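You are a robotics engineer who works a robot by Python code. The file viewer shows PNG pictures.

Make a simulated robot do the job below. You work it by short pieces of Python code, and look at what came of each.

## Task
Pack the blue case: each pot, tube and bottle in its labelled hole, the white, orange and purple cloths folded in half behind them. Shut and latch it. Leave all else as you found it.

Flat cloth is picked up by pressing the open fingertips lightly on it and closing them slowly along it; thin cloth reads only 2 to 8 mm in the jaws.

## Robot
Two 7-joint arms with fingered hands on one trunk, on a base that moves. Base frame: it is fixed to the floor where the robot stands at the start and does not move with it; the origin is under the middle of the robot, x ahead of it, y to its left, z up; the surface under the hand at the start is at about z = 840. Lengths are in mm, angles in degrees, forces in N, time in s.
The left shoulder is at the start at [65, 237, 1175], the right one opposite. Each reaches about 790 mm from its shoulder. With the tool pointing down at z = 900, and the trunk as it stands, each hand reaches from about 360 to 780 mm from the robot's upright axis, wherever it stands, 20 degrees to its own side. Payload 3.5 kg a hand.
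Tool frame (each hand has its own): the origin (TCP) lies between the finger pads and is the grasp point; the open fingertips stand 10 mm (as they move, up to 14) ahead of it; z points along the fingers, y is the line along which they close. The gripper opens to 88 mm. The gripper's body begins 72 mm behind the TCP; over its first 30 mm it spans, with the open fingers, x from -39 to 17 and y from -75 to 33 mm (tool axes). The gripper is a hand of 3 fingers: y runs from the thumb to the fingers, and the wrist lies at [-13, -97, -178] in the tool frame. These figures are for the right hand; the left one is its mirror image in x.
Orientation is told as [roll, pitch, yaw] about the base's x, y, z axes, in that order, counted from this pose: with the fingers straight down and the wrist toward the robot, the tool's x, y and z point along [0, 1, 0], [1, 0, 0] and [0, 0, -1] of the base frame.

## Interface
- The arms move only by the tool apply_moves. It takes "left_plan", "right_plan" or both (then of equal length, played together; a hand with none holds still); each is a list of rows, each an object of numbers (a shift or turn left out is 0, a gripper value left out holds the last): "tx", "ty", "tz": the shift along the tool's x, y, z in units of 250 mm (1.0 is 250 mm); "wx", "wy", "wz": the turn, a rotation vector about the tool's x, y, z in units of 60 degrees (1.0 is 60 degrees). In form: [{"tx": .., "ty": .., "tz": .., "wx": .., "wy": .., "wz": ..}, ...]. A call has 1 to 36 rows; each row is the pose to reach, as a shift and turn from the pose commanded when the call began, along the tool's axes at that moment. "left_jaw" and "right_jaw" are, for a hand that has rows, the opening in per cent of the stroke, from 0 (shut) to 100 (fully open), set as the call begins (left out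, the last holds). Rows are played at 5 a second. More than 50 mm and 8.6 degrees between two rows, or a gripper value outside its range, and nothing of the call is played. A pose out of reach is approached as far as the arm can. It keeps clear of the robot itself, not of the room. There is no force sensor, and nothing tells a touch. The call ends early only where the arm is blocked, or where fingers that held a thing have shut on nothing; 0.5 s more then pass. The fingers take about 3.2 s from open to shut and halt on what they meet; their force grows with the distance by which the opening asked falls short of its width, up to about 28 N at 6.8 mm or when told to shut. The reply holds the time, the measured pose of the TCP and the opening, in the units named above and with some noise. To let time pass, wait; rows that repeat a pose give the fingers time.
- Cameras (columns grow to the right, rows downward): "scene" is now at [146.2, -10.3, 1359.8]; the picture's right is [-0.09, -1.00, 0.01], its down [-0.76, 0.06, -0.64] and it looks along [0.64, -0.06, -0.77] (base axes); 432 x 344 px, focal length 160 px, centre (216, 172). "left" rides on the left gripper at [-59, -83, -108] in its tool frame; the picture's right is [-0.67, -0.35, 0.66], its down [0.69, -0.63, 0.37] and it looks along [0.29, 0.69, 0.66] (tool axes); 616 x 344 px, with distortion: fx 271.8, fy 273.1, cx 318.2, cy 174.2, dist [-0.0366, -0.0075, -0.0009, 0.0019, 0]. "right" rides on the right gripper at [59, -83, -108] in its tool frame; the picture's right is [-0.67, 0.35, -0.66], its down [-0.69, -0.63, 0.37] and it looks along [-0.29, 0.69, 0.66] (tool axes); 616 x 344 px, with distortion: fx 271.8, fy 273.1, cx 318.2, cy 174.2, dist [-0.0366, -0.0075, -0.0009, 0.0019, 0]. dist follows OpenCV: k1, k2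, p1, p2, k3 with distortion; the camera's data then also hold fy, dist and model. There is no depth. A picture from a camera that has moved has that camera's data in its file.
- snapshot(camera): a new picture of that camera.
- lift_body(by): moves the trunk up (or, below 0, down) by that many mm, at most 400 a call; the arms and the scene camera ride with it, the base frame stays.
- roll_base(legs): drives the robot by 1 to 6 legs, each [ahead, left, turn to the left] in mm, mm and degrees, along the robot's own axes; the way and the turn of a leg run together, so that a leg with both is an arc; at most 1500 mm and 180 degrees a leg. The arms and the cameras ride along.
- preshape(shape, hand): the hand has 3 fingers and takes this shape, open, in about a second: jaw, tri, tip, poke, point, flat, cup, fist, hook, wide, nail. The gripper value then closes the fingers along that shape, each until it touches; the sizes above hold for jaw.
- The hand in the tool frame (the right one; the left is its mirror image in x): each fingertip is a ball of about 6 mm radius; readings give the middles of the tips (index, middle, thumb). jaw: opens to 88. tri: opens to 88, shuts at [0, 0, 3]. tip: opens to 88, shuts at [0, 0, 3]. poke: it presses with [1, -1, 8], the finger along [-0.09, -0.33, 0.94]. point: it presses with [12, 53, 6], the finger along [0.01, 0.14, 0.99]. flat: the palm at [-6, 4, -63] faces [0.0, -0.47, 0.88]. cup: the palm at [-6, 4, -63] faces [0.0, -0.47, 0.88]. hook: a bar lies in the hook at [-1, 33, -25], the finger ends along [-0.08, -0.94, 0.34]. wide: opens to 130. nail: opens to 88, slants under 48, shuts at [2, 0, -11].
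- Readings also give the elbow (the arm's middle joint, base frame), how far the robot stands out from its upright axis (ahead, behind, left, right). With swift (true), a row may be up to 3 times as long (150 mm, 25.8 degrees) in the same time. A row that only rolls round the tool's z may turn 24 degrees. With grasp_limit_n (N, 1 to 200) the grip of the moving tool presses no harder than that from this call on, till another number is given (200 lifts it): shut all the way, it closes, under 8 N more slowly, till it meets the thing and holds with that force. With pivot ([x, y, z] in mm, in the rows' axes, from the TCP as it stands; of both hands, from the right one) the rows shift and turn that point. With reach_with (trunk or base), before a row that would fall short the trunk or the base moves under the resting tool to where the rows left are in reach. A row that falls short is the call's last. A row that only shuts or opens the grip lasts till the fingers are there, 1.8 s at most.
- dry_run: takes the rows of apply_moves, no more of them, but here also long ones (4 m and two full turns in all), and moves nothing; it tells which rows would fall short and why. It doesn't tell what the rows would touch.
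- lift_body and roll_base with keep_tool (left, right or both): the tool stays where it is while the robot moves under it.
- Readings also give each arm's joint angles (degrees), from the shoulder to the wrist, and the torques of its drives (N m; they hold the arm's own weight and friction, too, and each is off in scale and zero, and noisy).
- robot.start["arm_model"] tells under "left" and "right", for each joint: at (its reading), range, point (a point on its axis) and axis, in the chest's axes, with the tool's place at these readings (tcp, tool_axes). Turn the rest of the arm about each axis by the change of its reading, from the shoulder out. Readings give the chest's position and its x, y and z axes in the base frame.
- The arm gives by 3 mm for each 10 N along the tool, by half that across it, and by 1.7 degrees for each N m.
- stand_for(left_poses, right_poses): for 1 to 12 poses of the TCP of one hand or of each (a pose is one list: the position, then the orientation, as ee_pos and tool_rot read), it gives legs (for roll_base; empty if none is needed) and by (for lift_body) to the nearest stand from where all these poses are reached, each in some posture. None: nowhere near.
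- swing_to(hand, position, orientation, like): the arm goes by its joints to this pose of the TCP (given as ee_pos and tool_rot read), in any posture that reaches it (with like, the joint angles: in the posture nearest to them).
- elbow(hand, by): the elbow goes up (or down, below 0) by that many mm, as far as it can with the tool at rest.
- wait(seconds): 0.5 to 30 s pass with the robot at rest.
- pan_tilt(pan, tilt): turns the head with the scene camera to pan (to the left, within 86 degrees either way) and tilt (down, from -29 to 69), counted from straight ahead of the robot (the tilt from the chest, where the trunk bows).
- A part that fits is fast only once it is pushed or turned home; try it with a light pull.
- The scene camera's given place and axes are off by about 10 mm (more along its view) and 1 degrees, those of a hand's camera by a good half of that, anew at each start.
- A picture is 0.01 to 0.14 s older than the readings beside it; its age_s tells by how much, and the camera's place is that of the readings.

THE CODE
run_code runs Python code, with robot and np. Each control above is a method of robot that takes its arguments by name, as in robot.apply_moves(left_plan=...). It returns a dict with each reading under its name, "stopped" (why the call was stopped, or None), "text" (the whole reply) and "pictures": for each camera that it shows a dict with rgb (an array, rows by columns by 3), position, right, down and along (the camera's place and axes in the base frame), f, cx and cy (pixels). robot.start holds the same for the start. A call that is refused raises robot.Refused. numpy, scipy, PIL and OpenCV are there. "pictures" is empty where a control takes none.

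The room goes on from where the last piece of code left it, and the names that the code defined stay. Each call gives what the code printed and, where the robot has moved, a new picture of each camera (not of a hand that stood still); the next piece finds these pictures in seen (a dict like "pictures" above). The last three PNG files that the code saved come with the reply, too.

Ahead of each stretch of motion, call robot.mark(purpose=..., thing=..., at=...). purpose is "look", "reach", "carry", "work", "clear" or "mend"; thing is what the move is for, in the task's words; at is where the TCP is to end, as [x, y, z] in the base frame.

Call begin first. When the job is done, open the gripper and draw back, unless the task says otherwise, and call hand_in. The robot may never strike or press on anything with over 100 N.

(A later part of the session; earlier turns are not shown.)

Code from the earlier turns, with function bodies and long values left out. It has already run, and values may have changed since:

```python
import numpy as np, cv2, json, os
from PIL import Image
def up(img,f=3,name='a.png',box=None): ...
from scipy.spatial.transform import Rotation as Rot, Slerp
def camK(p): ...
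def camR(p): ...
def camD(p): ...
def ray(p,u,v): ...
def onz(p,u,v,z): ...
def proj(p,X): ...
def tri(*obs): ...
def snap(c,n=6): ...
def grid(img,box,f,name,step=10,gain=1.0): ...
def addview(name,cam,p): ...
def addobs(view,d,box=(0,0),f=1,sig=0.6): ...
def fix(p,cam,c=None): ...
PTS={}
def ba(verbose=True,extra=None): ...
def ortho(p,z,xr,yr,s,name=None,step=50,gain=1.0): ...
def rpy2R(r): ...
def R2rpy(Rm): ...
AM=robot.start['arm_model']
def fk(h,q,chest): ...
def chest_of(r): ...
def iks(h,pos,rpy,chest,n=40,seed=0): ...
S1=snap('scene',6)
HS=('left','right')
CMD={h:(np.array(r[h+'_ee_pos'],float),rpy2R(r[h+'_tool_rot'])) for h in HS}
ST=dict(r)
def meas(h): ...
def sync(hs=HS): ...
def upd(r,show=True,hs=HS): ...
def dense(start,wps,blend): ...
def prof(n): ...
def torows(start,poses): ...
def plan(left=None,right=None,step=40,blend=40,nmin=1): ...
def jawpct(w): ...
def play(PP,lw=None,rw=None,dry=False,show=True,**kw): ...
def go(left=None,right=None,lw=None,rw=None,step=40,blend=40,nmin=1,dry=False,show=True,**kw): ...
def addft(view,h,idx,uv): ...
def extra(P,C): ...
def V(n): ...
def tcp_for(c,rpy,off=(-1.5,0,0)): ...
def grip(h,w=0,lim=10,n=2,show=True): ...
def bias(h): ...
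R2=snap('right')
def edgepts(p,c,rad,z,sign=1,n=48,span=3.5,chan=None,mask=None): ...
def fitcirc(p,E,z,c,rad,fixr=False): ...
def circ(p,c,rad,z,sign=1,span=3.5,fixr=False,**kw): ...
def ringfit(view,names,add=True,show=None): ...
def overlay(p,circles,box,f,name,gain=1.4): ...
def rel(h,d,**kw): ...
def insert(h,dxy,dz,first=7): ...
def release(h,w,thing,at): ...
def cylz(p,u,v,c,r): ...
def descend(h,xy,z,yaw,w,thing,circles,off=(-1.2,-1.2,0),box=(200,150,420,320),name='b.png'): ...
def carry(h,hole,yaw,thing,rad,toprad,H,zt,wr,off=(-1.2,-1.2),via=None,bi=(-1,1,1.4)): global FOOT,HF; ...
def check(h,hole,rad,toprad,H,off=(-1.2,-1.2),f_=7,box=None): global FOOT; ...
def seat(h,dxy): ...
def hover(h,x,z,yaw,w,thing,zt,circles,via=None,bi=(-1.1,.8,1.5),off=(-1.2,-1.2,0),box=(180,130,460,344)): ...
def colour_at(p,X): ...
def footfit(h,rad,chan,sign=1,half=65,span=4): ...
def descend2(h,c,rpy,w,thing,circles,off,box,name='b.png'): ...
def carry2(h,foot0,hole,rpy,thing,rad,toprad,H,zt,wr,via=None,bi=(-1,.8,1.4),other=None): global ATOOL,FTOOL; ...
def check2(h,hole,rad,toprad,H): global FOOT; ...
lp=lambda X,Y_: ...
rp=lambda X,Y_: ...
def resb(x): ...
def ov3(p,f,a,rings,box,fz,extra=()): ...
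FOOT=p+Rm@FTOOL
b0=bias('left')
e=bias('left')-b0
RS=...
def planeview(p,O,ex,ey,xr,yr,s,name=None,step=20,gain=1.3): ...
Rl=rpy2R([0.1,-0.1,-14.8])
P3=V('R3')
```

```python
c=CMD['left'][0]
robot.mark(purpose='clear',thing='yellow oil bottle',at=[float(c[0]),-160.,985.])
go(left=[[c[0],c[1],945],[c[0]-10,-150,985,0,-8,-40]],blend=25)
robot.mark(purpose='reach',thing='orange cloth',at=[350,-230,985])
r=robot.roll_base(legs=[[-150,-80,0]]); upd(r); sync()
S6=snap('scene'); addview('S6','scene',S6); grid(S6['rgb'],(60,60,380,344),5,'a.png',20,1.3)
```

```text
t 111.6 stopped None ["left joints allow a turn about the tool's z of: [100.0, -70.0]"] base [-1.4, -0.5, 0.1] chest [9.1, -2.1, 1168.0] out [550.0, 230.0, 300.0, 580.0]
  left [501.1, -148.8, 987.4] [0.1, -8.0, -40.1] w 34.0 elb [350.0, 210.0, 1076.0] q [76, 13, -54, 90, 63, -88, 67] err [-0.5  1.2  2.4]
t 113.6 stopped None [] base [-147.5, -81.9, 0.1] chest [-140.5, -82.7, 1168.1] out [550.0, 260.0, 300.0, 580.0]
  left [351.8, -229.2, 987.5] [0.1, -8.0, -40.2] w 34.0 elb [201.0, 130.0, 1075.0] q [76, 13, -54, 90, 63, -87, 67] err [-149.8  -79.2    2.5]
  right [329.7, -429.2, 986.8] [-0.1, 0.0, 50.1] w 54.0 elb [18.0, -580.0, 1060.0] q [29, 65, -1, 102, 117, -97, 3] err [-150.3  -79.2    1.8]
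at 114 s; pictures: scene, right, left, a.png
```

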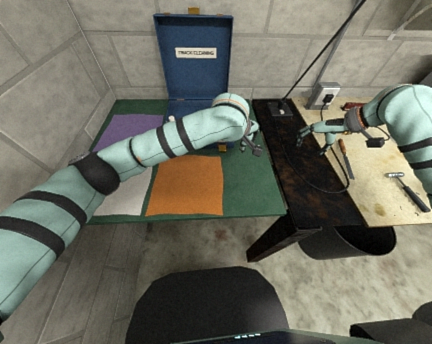

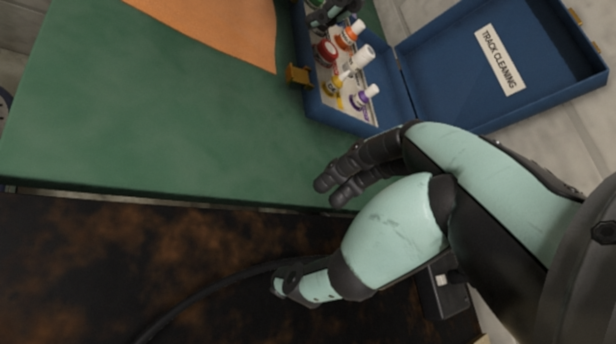

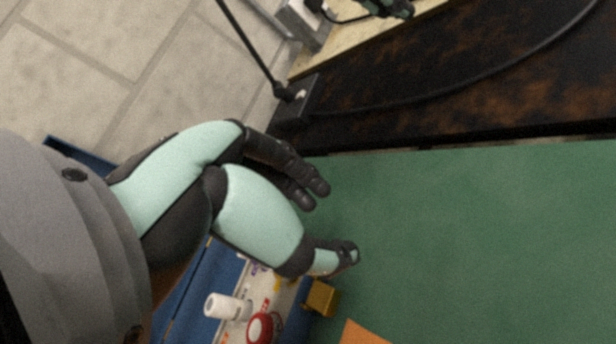

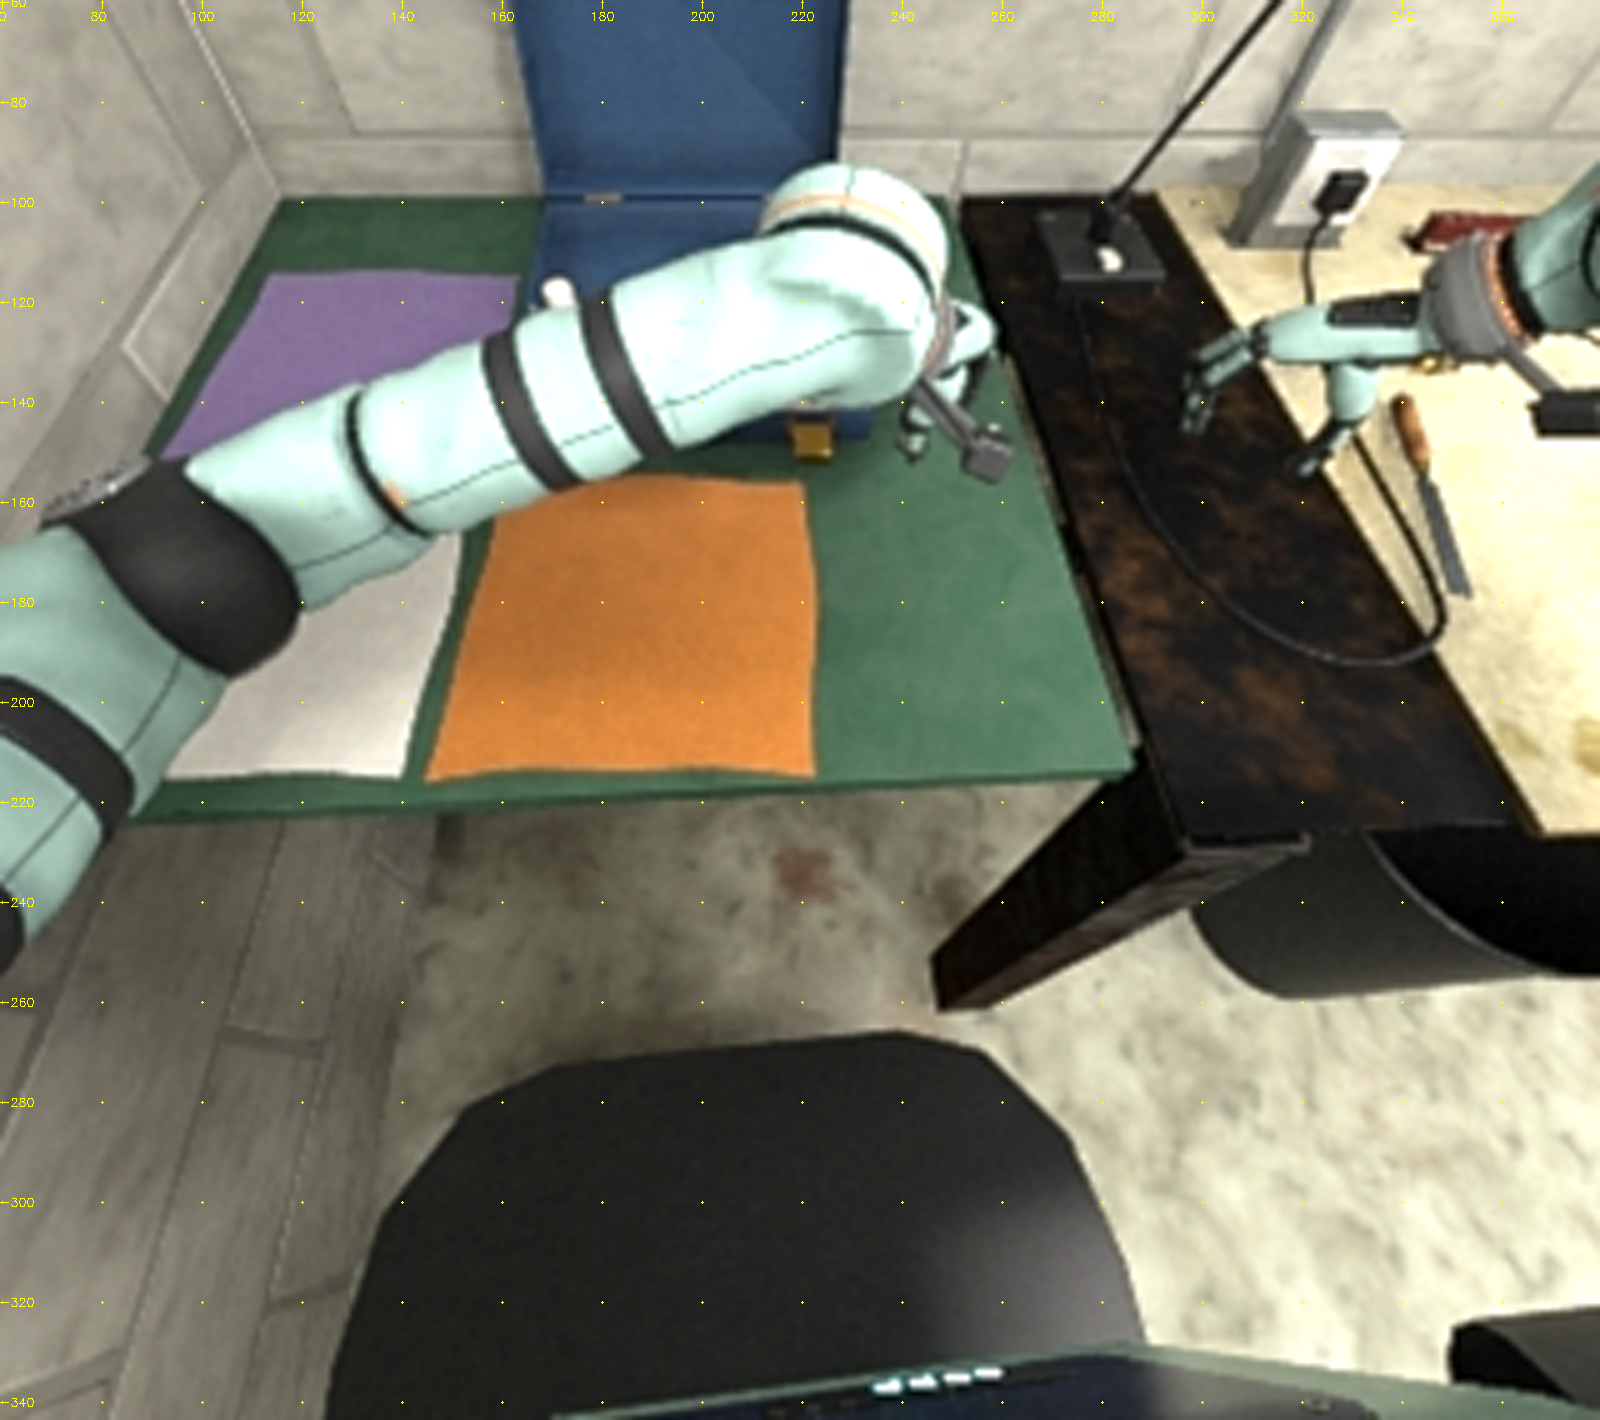

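```python
RS=fix(snap('right',4),'right'); LS=fix(snap('left',4),'left')
a=ortho(V('S6'),841.3,(160,500),(-200,140),3,'a.png',20,1.2)
b=ortho(RS,841.3,(160,500),(-200,140),3,'b.png',20,1.2)
def mask_col(im,kind):
    im=im.astype(float)+1; r_,g,b_=im[...,0],im[...,1],im[...,2]
    return {'o':(r_>1.25*g)&(r_>1.9*b_),'p':(b_>1.1*g)&(r_>1.05*g),'w':(r_>0.9*g)&(b_>.75*g)&(r_>60)}[kind]
def edges_x(p,kind,ys,xr,z=841.3):
    out=[]
    for y in ys:
        im=ortho(p,z,xr,(y-3,y+3),4); m=mask_col(im,kind).mean(1)>.5; xs=np.arange(xr[1],xr[0],-.25)
        lab=np.cumsum(np.r_[0,np.diff(m.astype(int))!=0]); best=max((l for l in set(lab[m])),key=lambda l:(lab==l).sum()); xx=xs[lab==best]
        out.append((y,xx.min(),xx.max(),(xx.min()+xx.max())/2,xx.max()-xx.min()))
    return np.array(out)
print(edges_x(V('S2'),'o',[80,65,30,-10,-50,-90,-120,-135],(170,470)))
for k in('oFR','oNR','oNL','oFL'): print(k,PTS[k])
```

```text
[[  80.   202.2  452.5  327.4  250.2]
 [  65.   203.5  452.8  328.1  249.2]
 [  30.   201.8  470.   335.9  268.2]
 [ -10.   197.8  454.2  326.   256.5]
 [ -50.   196.2  451.8  324.   255.5]
 [ -90.   193.2  444.5  318.9  251.2]
 [-120.   187.8  438.8  313.2  251. ]
 [-135.   184.   437.8  310.9  253.8]]
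oFR [ 436.4 -162.4  841.8]
oNR [ 184.3 -143.5  841.3]
oNL [200.3 106.4 841.2]
oFL [452.9  87.4 840.9]
at 114 s; pictures: a.png, b.png
```

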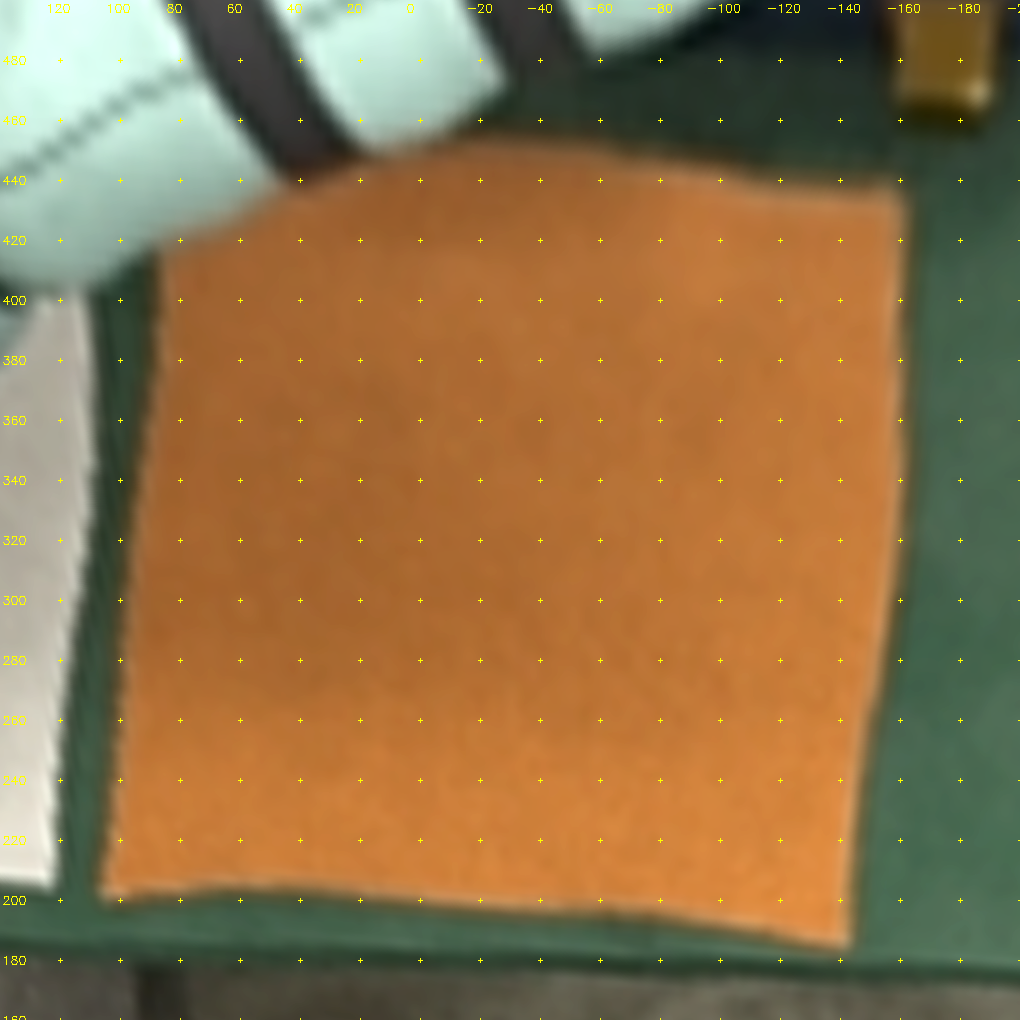

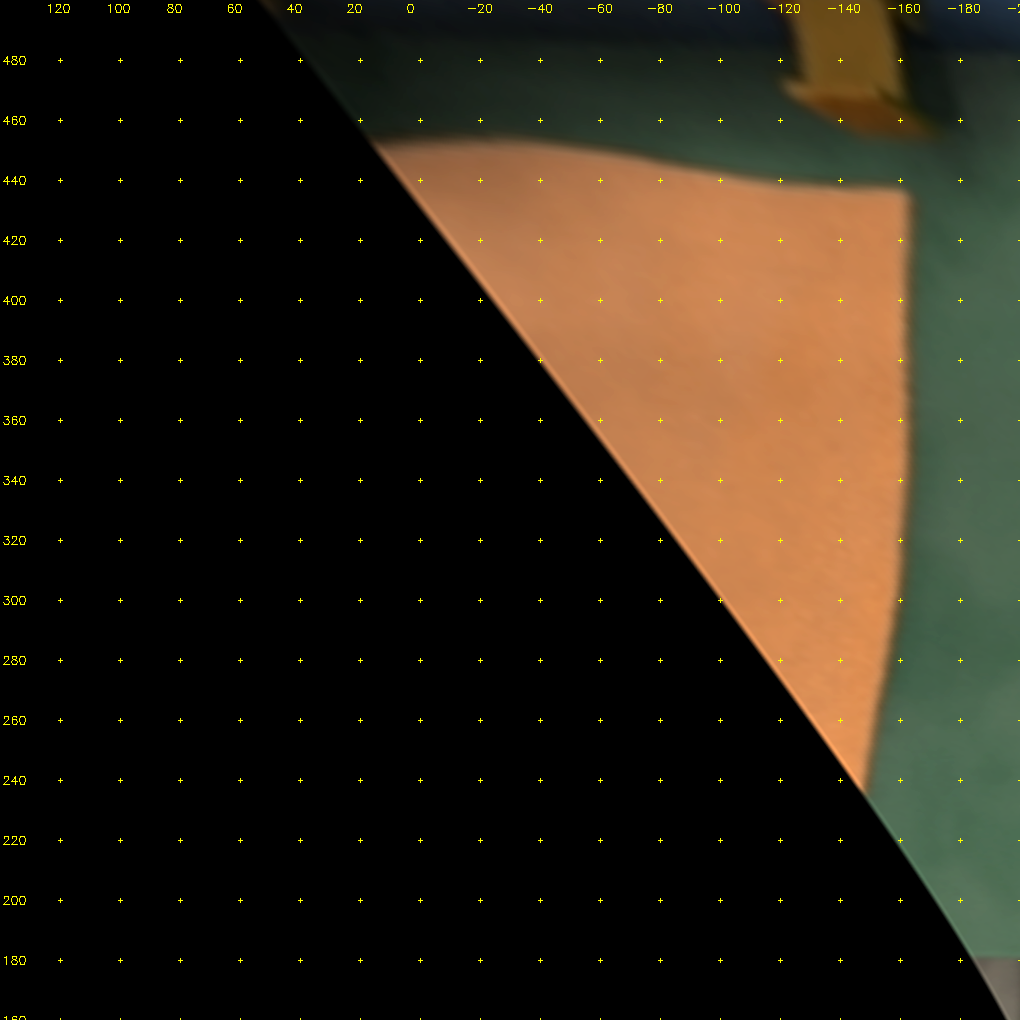

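```python
GL=np.array([328,63.,0]); GR=np.array([312.5,-129.,0]); YW=-4.5
WL=[[335,0,960,0,0,-10],[GL[0],GL[1],910,0,0,YW],[GL[0],GL[1],860,0,0,YW]]
WR=[[320,-230,965,0,0,10],[GR[0],GR[1],910,0,0,YW],[GR[0],GR[1],860,0,0,YW]]
PP=plan(WL,WR,blend=40)
def gapmin(PP):
    g=[]
    for (pl,Rl),(pr,Rr) in zip(PP['left'],PP['right']):
        A=[pl+Rl@np.array(v) for v in([-59,-83,-108],[0,0,0],[13,-60,-118],[13,-97,-178])]; B=[pr+Rr@np.array(v) for v in([59,-83,-108],[0,0,0],[-13,-60,-118],[-13,-97,-178])]; rad=[24,30,42,55]
        g.append(min(np.linalg.norm(a-b)-ra-rb for a,ra in zip(A,rad) for b,rb in zip(B,rad)))
    return np.round(g)
print(gapmin(PP)); play(PP,dry=True)
```

```text
[142. 143. 144. 131. 112.  92.  73.  57.  42.  28.  27.  27.]
['every row is in reach']
at 114 s; pictures: scene
```

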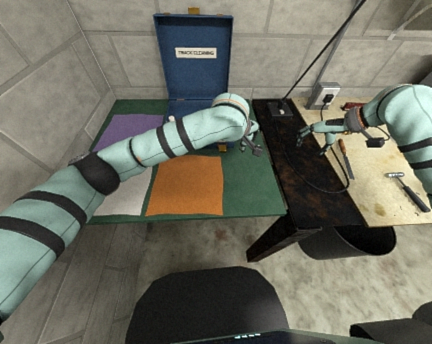

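```python
robot.mark(purpose='reach',thing='orange cloth',at=[312.5,-129,860])
play(PP,lw=36,rw=36); print(ST['left_fingertips'],ST['right_fingertips'],ST['left_joint torques'],ST['right_joint torques'])
```

```text
t 117.2 stopped None ["left joints allow a turn about the tool's z of: [300.0, -50.0]", "right joints allow a turn about the tool's z of: [30.0, -320.0]"] base [-147.4, -81.7, 0.1] chest [-139.9, -79.8, 1168.4] out [530.0, 260.0, 490.0, 390.0]
  left [328.1, 62.4, 859.4] [-0.1, 0.0, -4.5] w 36.0 elb [99.0, 337.0, 1014.0] q [45, 47, -50, 118, 56, -97, 93] err [ 0.1 -0.6 -0.6]
  right [312.3, -129.7, 859.7] [-0.1, -0.2, -4.2] w 35.2 elb [134.0, -406.0, 984.0] q [51, 29, -56, 113, 58, -121, 117] err [-0.2 -0.7 -0.3]
[[-5.4, 24.1, 3.7], [8.6, 23.6, 3.1], [0.1, -25.5, 2.0]] [[4.5, 24.2, 4.2], [-8.2, 24.2, 3.2], [-0.2, -24.5, 2.7]] [10.02, 3.72, 5.88, 1.91, -0.18, -0.05, 0.07] [10.66, 1.83, 4.75, 2.93, -0.39, -0.03, 0.06]
at 117 s; pictures: scene, right, left
```

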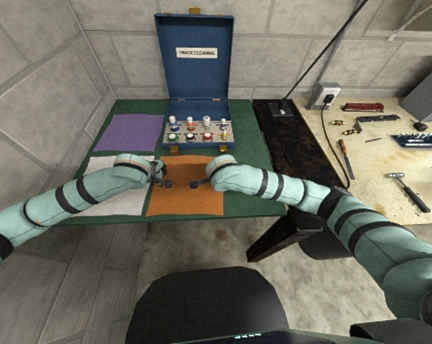

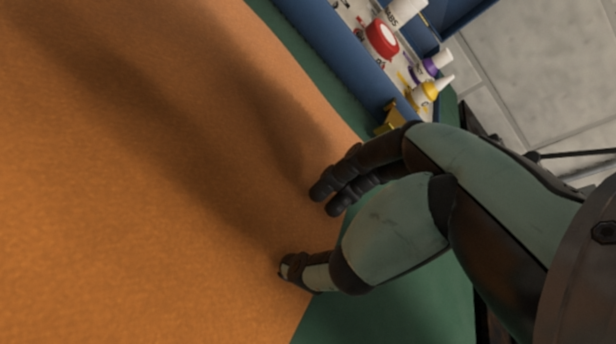

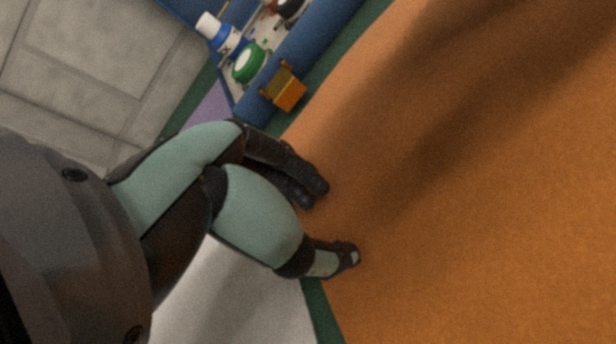

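```python
QL0=[76,13,-54,90,63,-87,67]; QR0=[29,65,-1,102,117,-97,3]; QL1=list(ST['left_joint angles']); QR1=list(ST['right_joint angles']); PPtest=PP; CH0=chest_of(ST)
robot.mark(purpose='mend',thing='left elbow away from the wall',at=[328,62,860])
r=robot.elbow(hand='left',by=-85); upd(r); print(ST['left_joint torques'])
def simik(h,q0,poses,chest,W=np.ones(7),k0=0,qpref=None,sub=4):
    rng=np.array(AM[h]['range']); q=np.array(q0,float); t0,R0_,_,_=fk(h,q,chest); out=[]
    offp=np.array([-3.3,0,0])*0
    for p,Rm in poses:
        for it in range(sub):
            t,Rt,pts,ax=fk(h,q,chest); e=np.r_[p+Rm@TOFF[h]-t,200*Rot.from_matrix(Rm@Rt.T).as_rotvec()]
            J=np.array([np.r_[np.cross(ax[k],t-pts[k]),200*ax[k]] for k in range(7)]).T
            Wi=np.diag(1/W); Ji=Wi@J.T@np.linalg.inv(J@Wi@J.T+25*np.eye(6)); dq=Ji@e
            if k0: dq+=(np.eye(7)-Ji@J)@(k0/sub*np.radians(qpref-q))
            q=np.clip(q+np.degrees(dq),rng[:,0],rng[:,1])
        t,Rt,pts,ax=fk(h,q,chest); out.append((q.copy(),pts[3],np.linalg.norm(p+Rm@TOFF[h]-t)))
    return out
TOFF={}
for h in HS:
    t,Rt,_,_=fk(h,ST[h+'_joint angles'],chest_of(ST)); TOFF[h]=Rt.T@(t-meas(h)[0])
print(TOFF)
for h,q0,q1 in(('left',QL0,QL1),('right',QR0,QR1)):
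    o=simik(h,q0,PPtest[h],CH0); print(h,o[-1][0].round(0),o[-1][1].round(0),'actual',q1)
```

```text
t 118.1 stopped None [] base [-147.4, -81.8, 0.1] chest [-140.2, -80.2, 1167.9] out [530.0, 260.0, 440.0, 390.0]
  left [327.9, 62.2, 859.6] [-0.2, 0.2, -4.6] w 36.0 elb [55.0, 284.0, 934.0] q [31, 31, -30, 117, 52, -109, 78] err [-0.1 -0.8 -0.4]
  right [312.0, -130.0, 859.7] [-0.1, -0.2, -4.2] w 35.2 elb [135.0, -406.0, 983.0] q [51, 29, -56, 113, 58, -121, 117] err [-0.5 -1.  -0.3]
[8.82, 2.29, 4.46, 2.95, -0.15, -0.01, 0.03]
{'left': array([ 1.2, -2.7, -2.4]), 'right': array([ 1. , -2.2, -2.7])}
left [ 45.  47. -50. 118.  57. -97.  93.] [ 100.  340. 1014.] actual [45.0, 47.3, -50.2, 118.0, 56.3, -97.2, 93.3]
right [  52.   30.  -57.  112.   59. -120.  118.] [ 140. -407.  992.] actual [50.6, 28.8, -56.0, 112.6, 58.0, -120.6, 116.9]
at 118 s; pictures: scene
```

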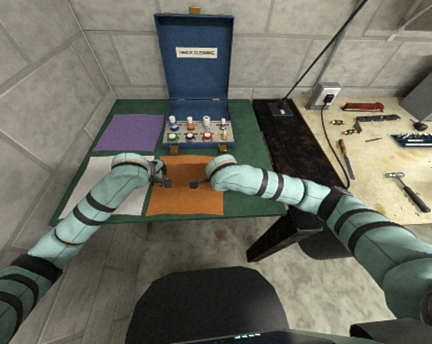

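```python
def pred(PP,chest=None,q0=None):
    out={}
    for h in PP:
        o=simik(h,(q0 or {}).get(h,ST[h+'_joint angles']),PP[h],chest or chest_of(ST)); E=np.array([x[1] for x in o])
        print(' pred',h,'elbow ymax %.0f ymin %.0f zmin %.0f'%(E[:,1].max(),E[:,1].min(),E[:,2].min()),'end',E[-1].round(0),o[-1][0].round(0),'maxerr %.1f'%max(x[2] for x in o)); out[h]=o[-1][0]
    return out
def both(d,n=3,**kw):
    PP={h:[(CMD[h][0]+np.array(d[h] if isinstance(d,dict) else d,float)*(i+1)/n,CMD[h][1]) for i in range(n)] for h in HS}
    return play(PP,**kw)
robot.mark(purpose='reach',thing='orange cloth',at=[312.5,-129,849])
both([0,0,-10.5],3); print(ST['left_fingertips'],ST['right_fingertips'],ST['left_joint torques'],ST['right_joint torques'])
```

```text
t 119.0 stopped None ["left joints allow a turn about the tool's z of: [300.0, -70.0]", "right joints allow a turn about the tool's z of: [50.0, -310.0]"] base [-147.4, -81.8, 0.1] chest [-140.7, -80.0, 1168.1] out [530.0, 260.0, 440.0, 390.0]
  left [327.8, 62.1, 850.1] [-0.1, -0.1, -4.6] w 36.4 elb [51.0, 285.0, 932.0] q [30, 31, -31, 116, 50, -106, 77] err [-0.2 -0.9  0.6]
  right [312.6, -129.5, 850.9] [-0.1, -0.2, -4.2] w 35.4 elb [132.0, -406.0, 981.0] q [50, 29, -57, 112, 56, -118, 116] err [ 0.1 -0.5  1.4]
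[[-5.4, 24.1, 3.7], [8.6, 23.6, 3.1], [0.1, -25.5, 2.0]] [[4.5, 24.2, 4.2], [-8.2, 24.2, 3.2], [-0.2, -24.5, 2.7]] [7.13, 3.77, 3.63, 2.37, -0.05, -0.03, 0.0] [9.63, 1.02, 3.43, 2.1, 0.09, 0.11, 0.05]
at 119 s; pictures: scene, right, left
```

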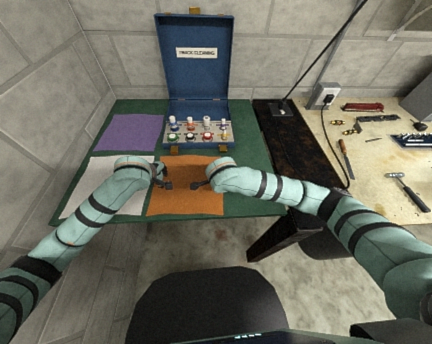

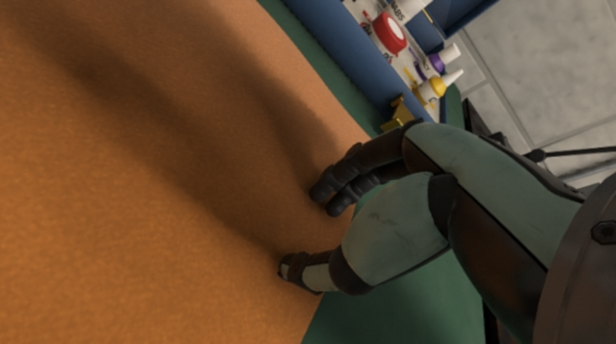

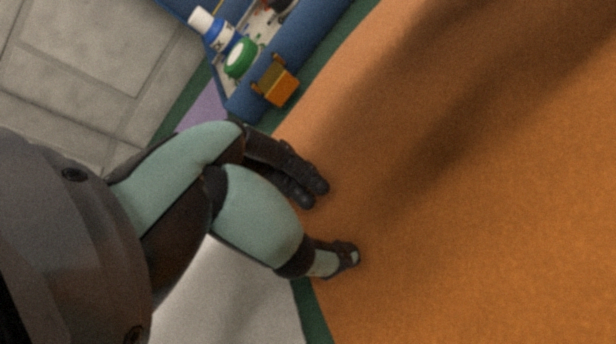

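```python
robot.mark(purpose='work',thing='orange cloth',at=[312.5,-129,850])
both({'left':[0,0,-0.8],'right':[0,0,-0.2]},1,lw=0,rw=0,grasp_limit_n=7)
print(ST['left_fingertips'],ST['right_fingertips'])
def look(box=(200,120,420,320),sbox=(110,120,260,240),g=1.3):
    global RS,LS,SS
    RS=fix(snap('right',3),'right'); LS=fix(snap('left',4),'left'); SS=fix(snap('scene',4),'scene')
    z=lambda im,f:cv2.resize(np.clip(im*g,0,255).astype(np.uint8),None,fx=f,fy=f,interpolation=cv2.INTER_CUBIC)
    Image.fromarray(np.hstack([z(LS['rgb'][:,200:],2.2),z(RS['rgb'][:,:416],2.2)])).save('a.png')
    grid(SS['rgb'],sbox,8,'b.png',20,1.2)
look()
```

```text
t 121.9 stopped None ["left joints allow a turn about the tool's z of: [300.0, -70.0]", "right joints allow a turn about the tool's z of: [50.0, -310.0]"] base [-147.3, -81.8, 0.1] chest [-140.0, -80.2, 1167.9] out [520.0, 260.0, 440.0, 390.0]
  left [329.0, 62.0, 849.2] [-0.1, -0.1, -4.5] w 8.6 elb [52.0, 285.0, 932.0] q [30, 31, -31, 116, 49, -106, 76] err [ 1.  -1.   0.5]
  right [313.0, -129.6, 849.9] [0.0, -0.1, -4.7] w 10.8 elb [132.0, -406.0, 980.0] q [50, 28, -57, 111, 56, -119, 116] err [ 0.5 -0.6  0.6]
[[-4.6, 16.6, 2.9], [8.7, 10.8, 2.0], [-1.2, 4.7, -1.7]] [[5.7, 12.1, 2.0], [-8.5, 7.7, 2.2], [1.1, -2.9, -0.2]]
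at 122 s; pictures: scene, right, left, a.png, b.png
```

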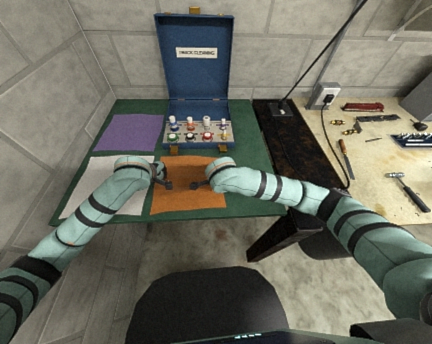

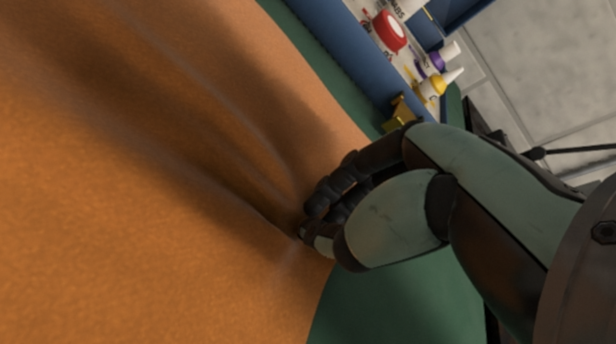

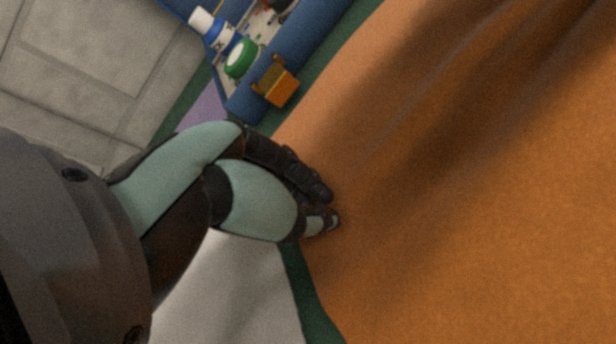

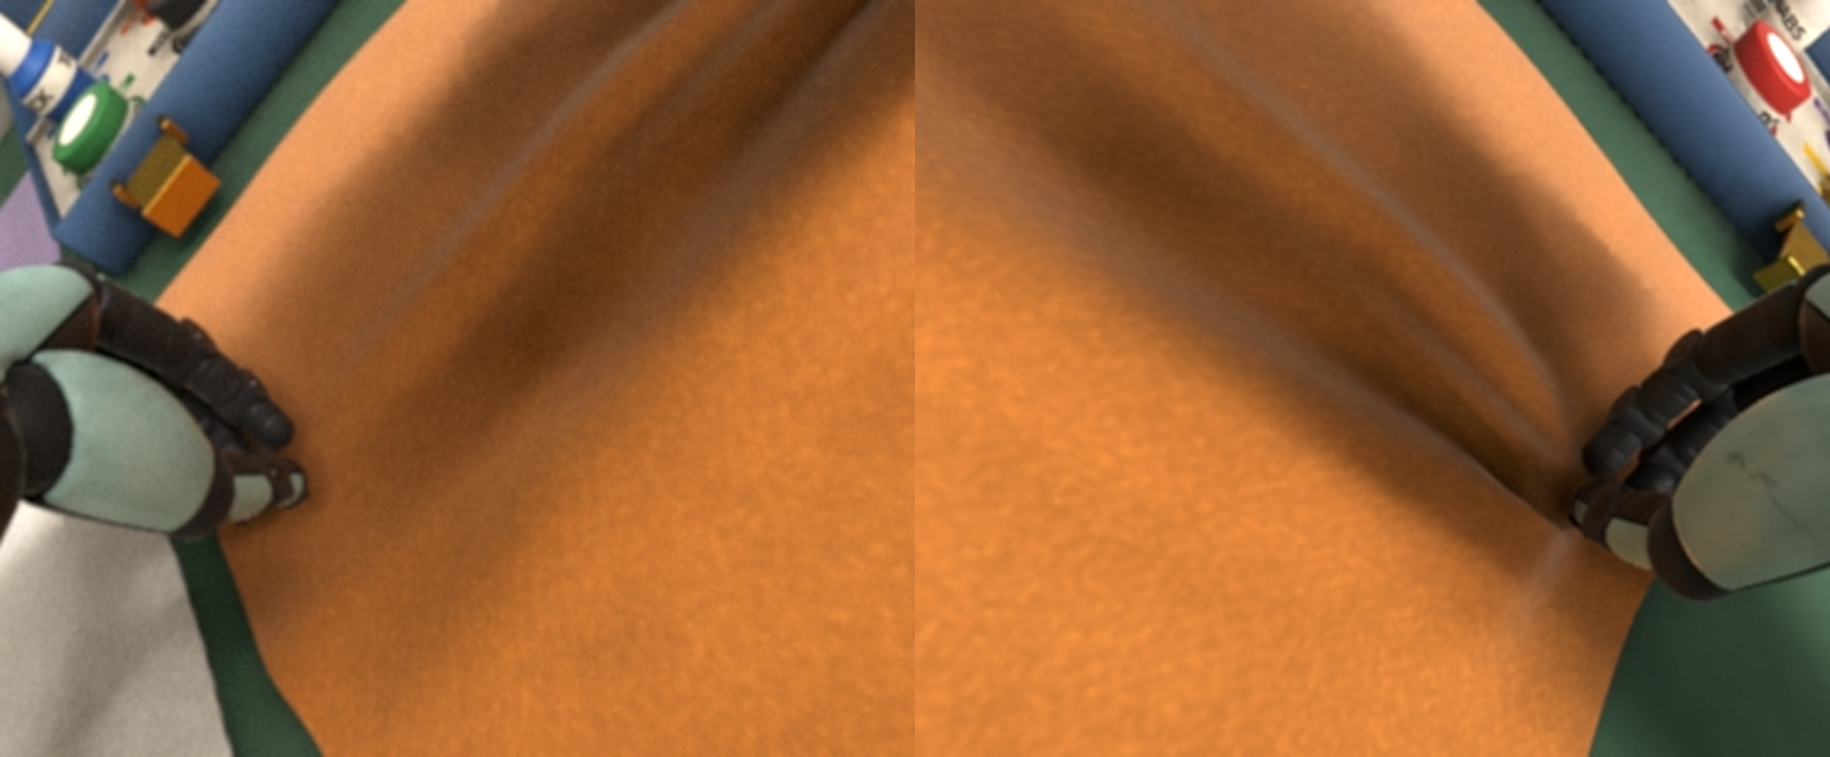

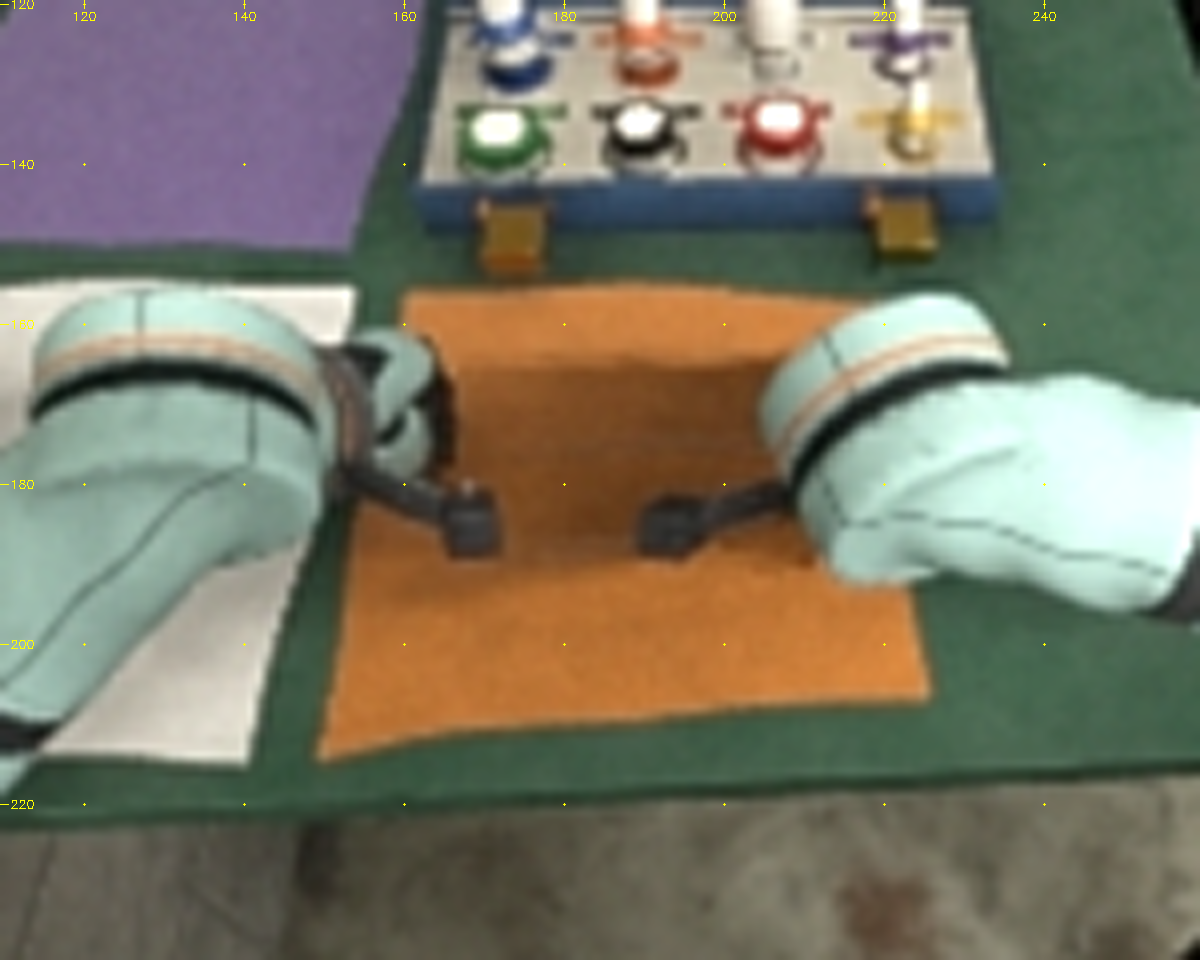

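```python
RS=fix(snap('right',8),'right'); LS=fix(snap('left',12),'left')
grid(RS['rgb'],(220,150,380,300),8,'a.png',20,2.8)
grid(LS['rgb'],(260,150,420,300),8,'b.png',20,2.4)
ortho(SS,841.3,(160,500),(-200,140),3,'c.png',20,1.2);
```

```text
at 122 s; pictures: a.png, b.png, c.png
```

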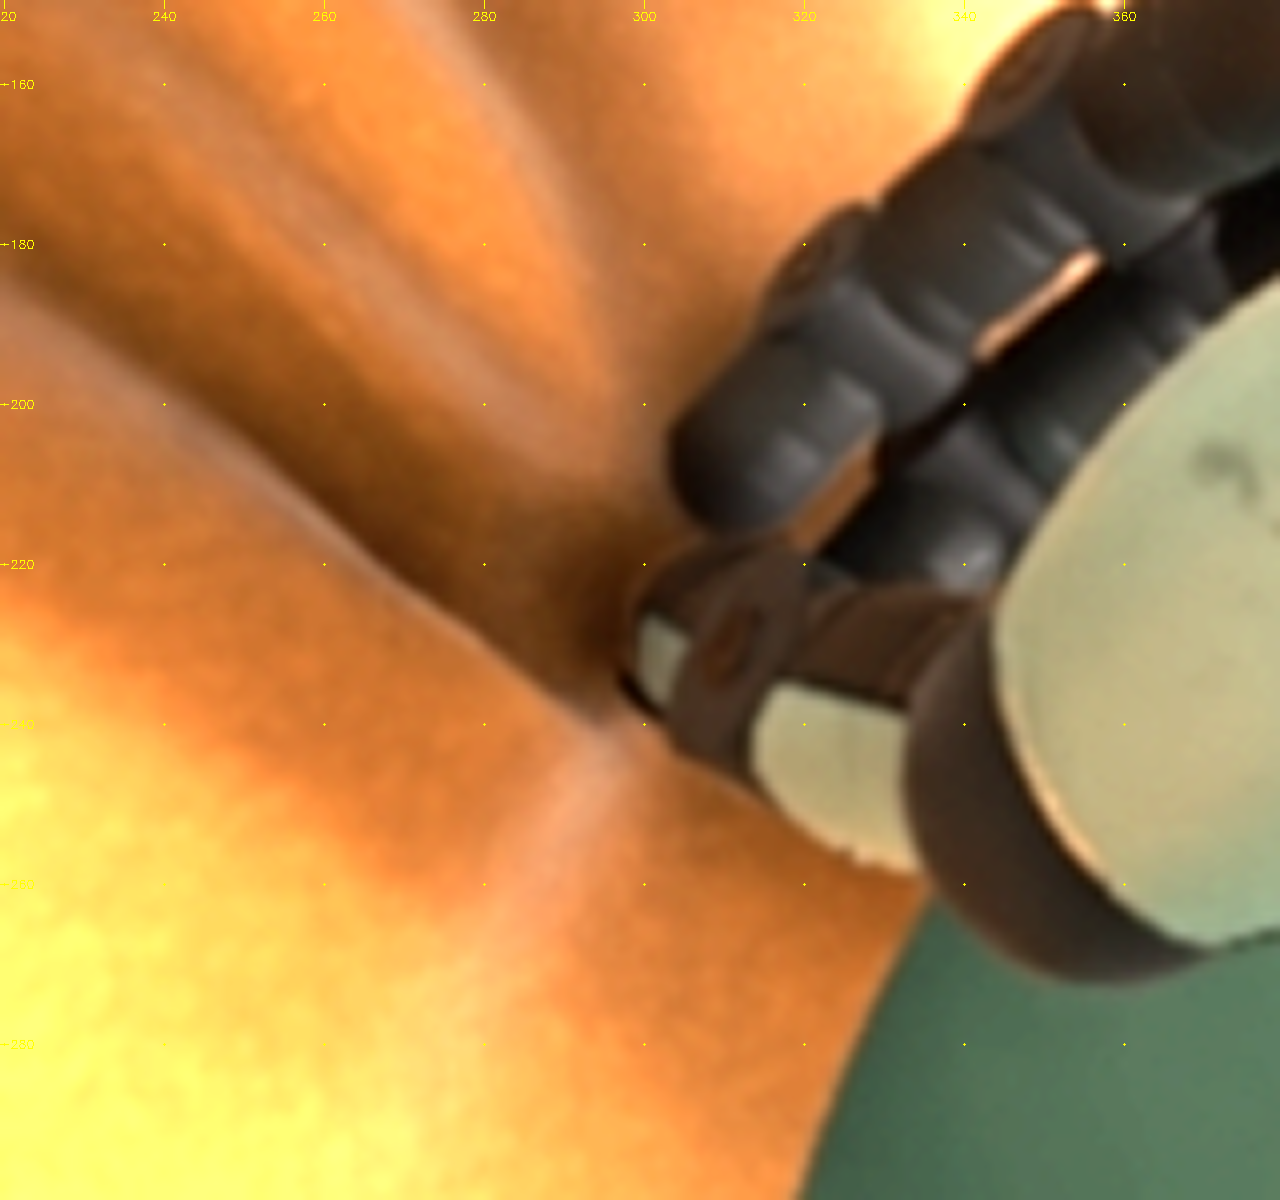

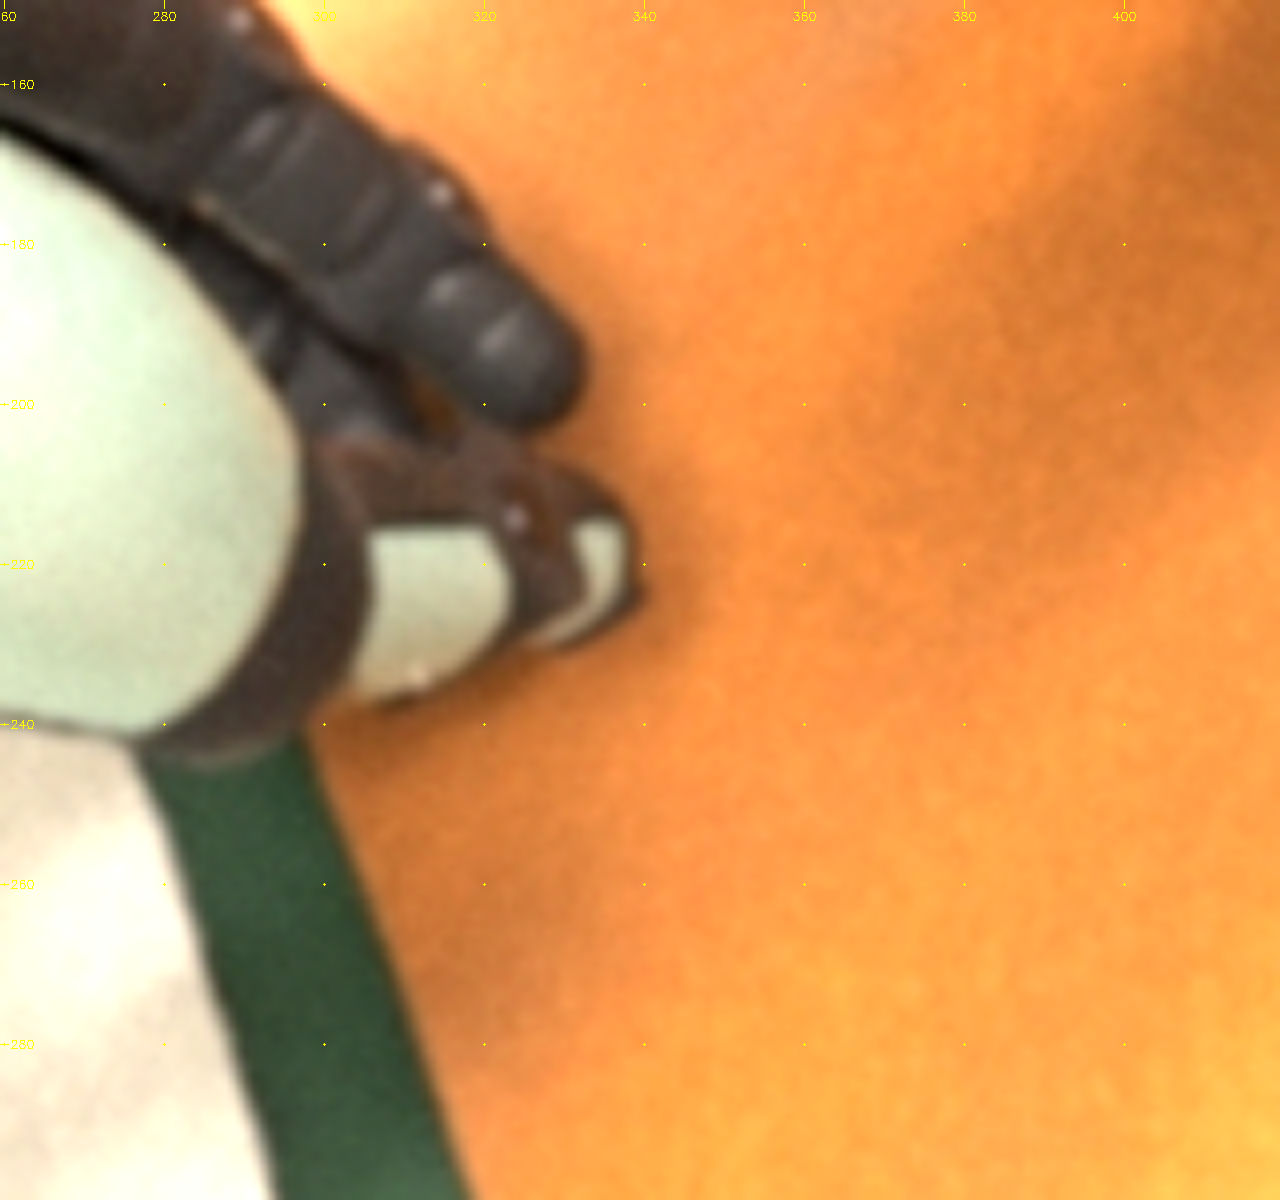

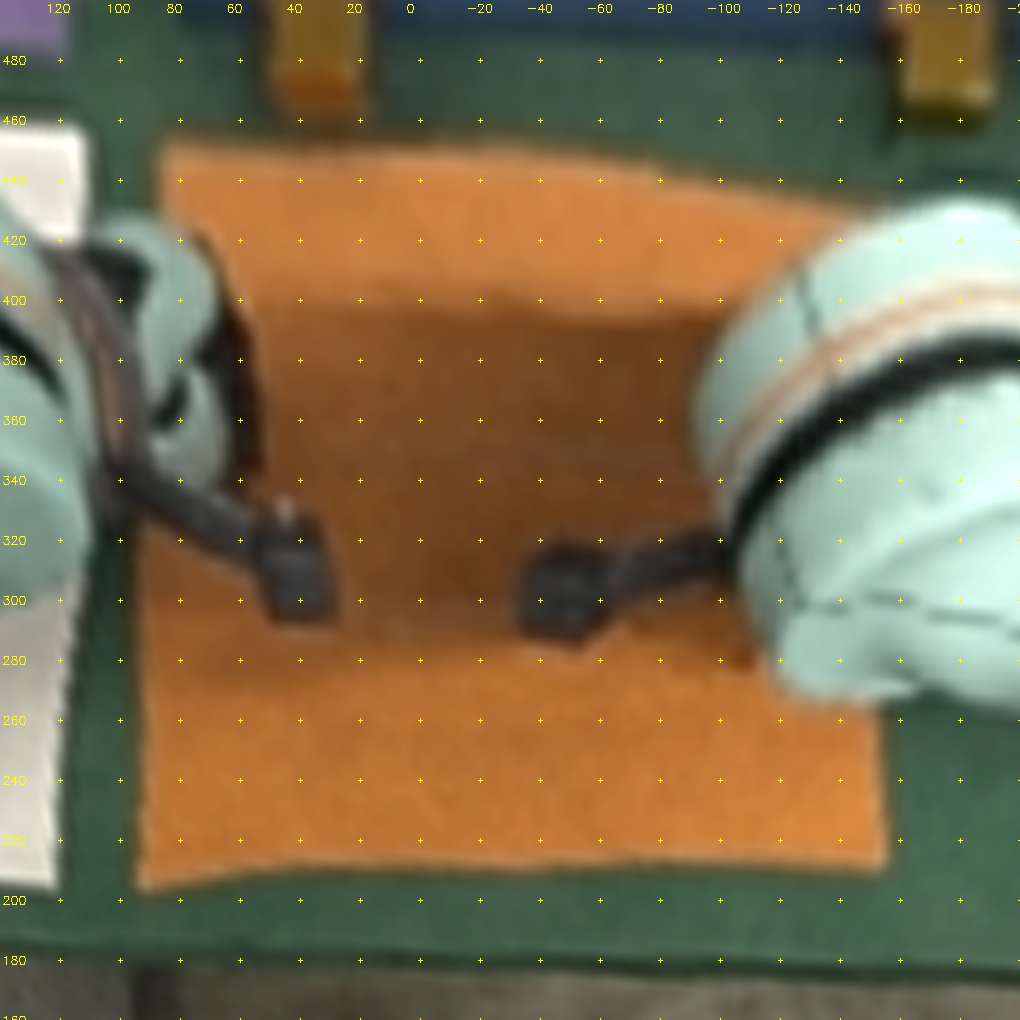

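```python
both([0,0,21],5,lw=0,rw=0,grasp_limit_n=20)
print(ST['left_fingertips'],ST['right_fingertips']); look(g=1.6)
```

```text
t 123.0 stopped stopped in row 3 (left hand): the held thing left the tool; the commanded pose is now the measured one ["left joints allow a turn about the tool's z of: [300.0, -70.0]", "right joints allow a turn about the tool's z of: [30.0, -320.0]", 'stopped in row 3 (left hand): the held thing left the tool; the commanded pose is now the measured one'] base [-147.4, -81.7, 0.1] chest [-140.0, -80.0, 1167.9] out [520.0, 260.0, 440.0, 390.0]
  left [328.4, 62.3, 857.1] [-0.1, 0.0, -4.5] w 0.0 elb [54.0, 284.0, 933.0] q [31, 31, -30, 117, 51, -108, 77] err [  0.4  -0.7 -12.6]
  right [312.8, -130.0, 857.5] [-0.1, -0.1, -4.6] w 8.0 elb [133.0, -405.0, 982.0] q [50, 28, -56, 112, 58, -121, 117] err [  0.3  -1.  -12.8]
!!! STOPPED stopped in row 3 (left hand): the held thing left the tool; the commanded pose is now the measured one
[[-5.5, 5.9, 5.0], [8.1, 10.6, 2.0], [-0.4, -2.3, 2.9]] [[5.2, 11.0, 2.5], [-8.0, 8.4, 1.8], [1.8, -1.2, -0.6]]
at 123 s; pictures: scene, right, left, a.png, b.png
```

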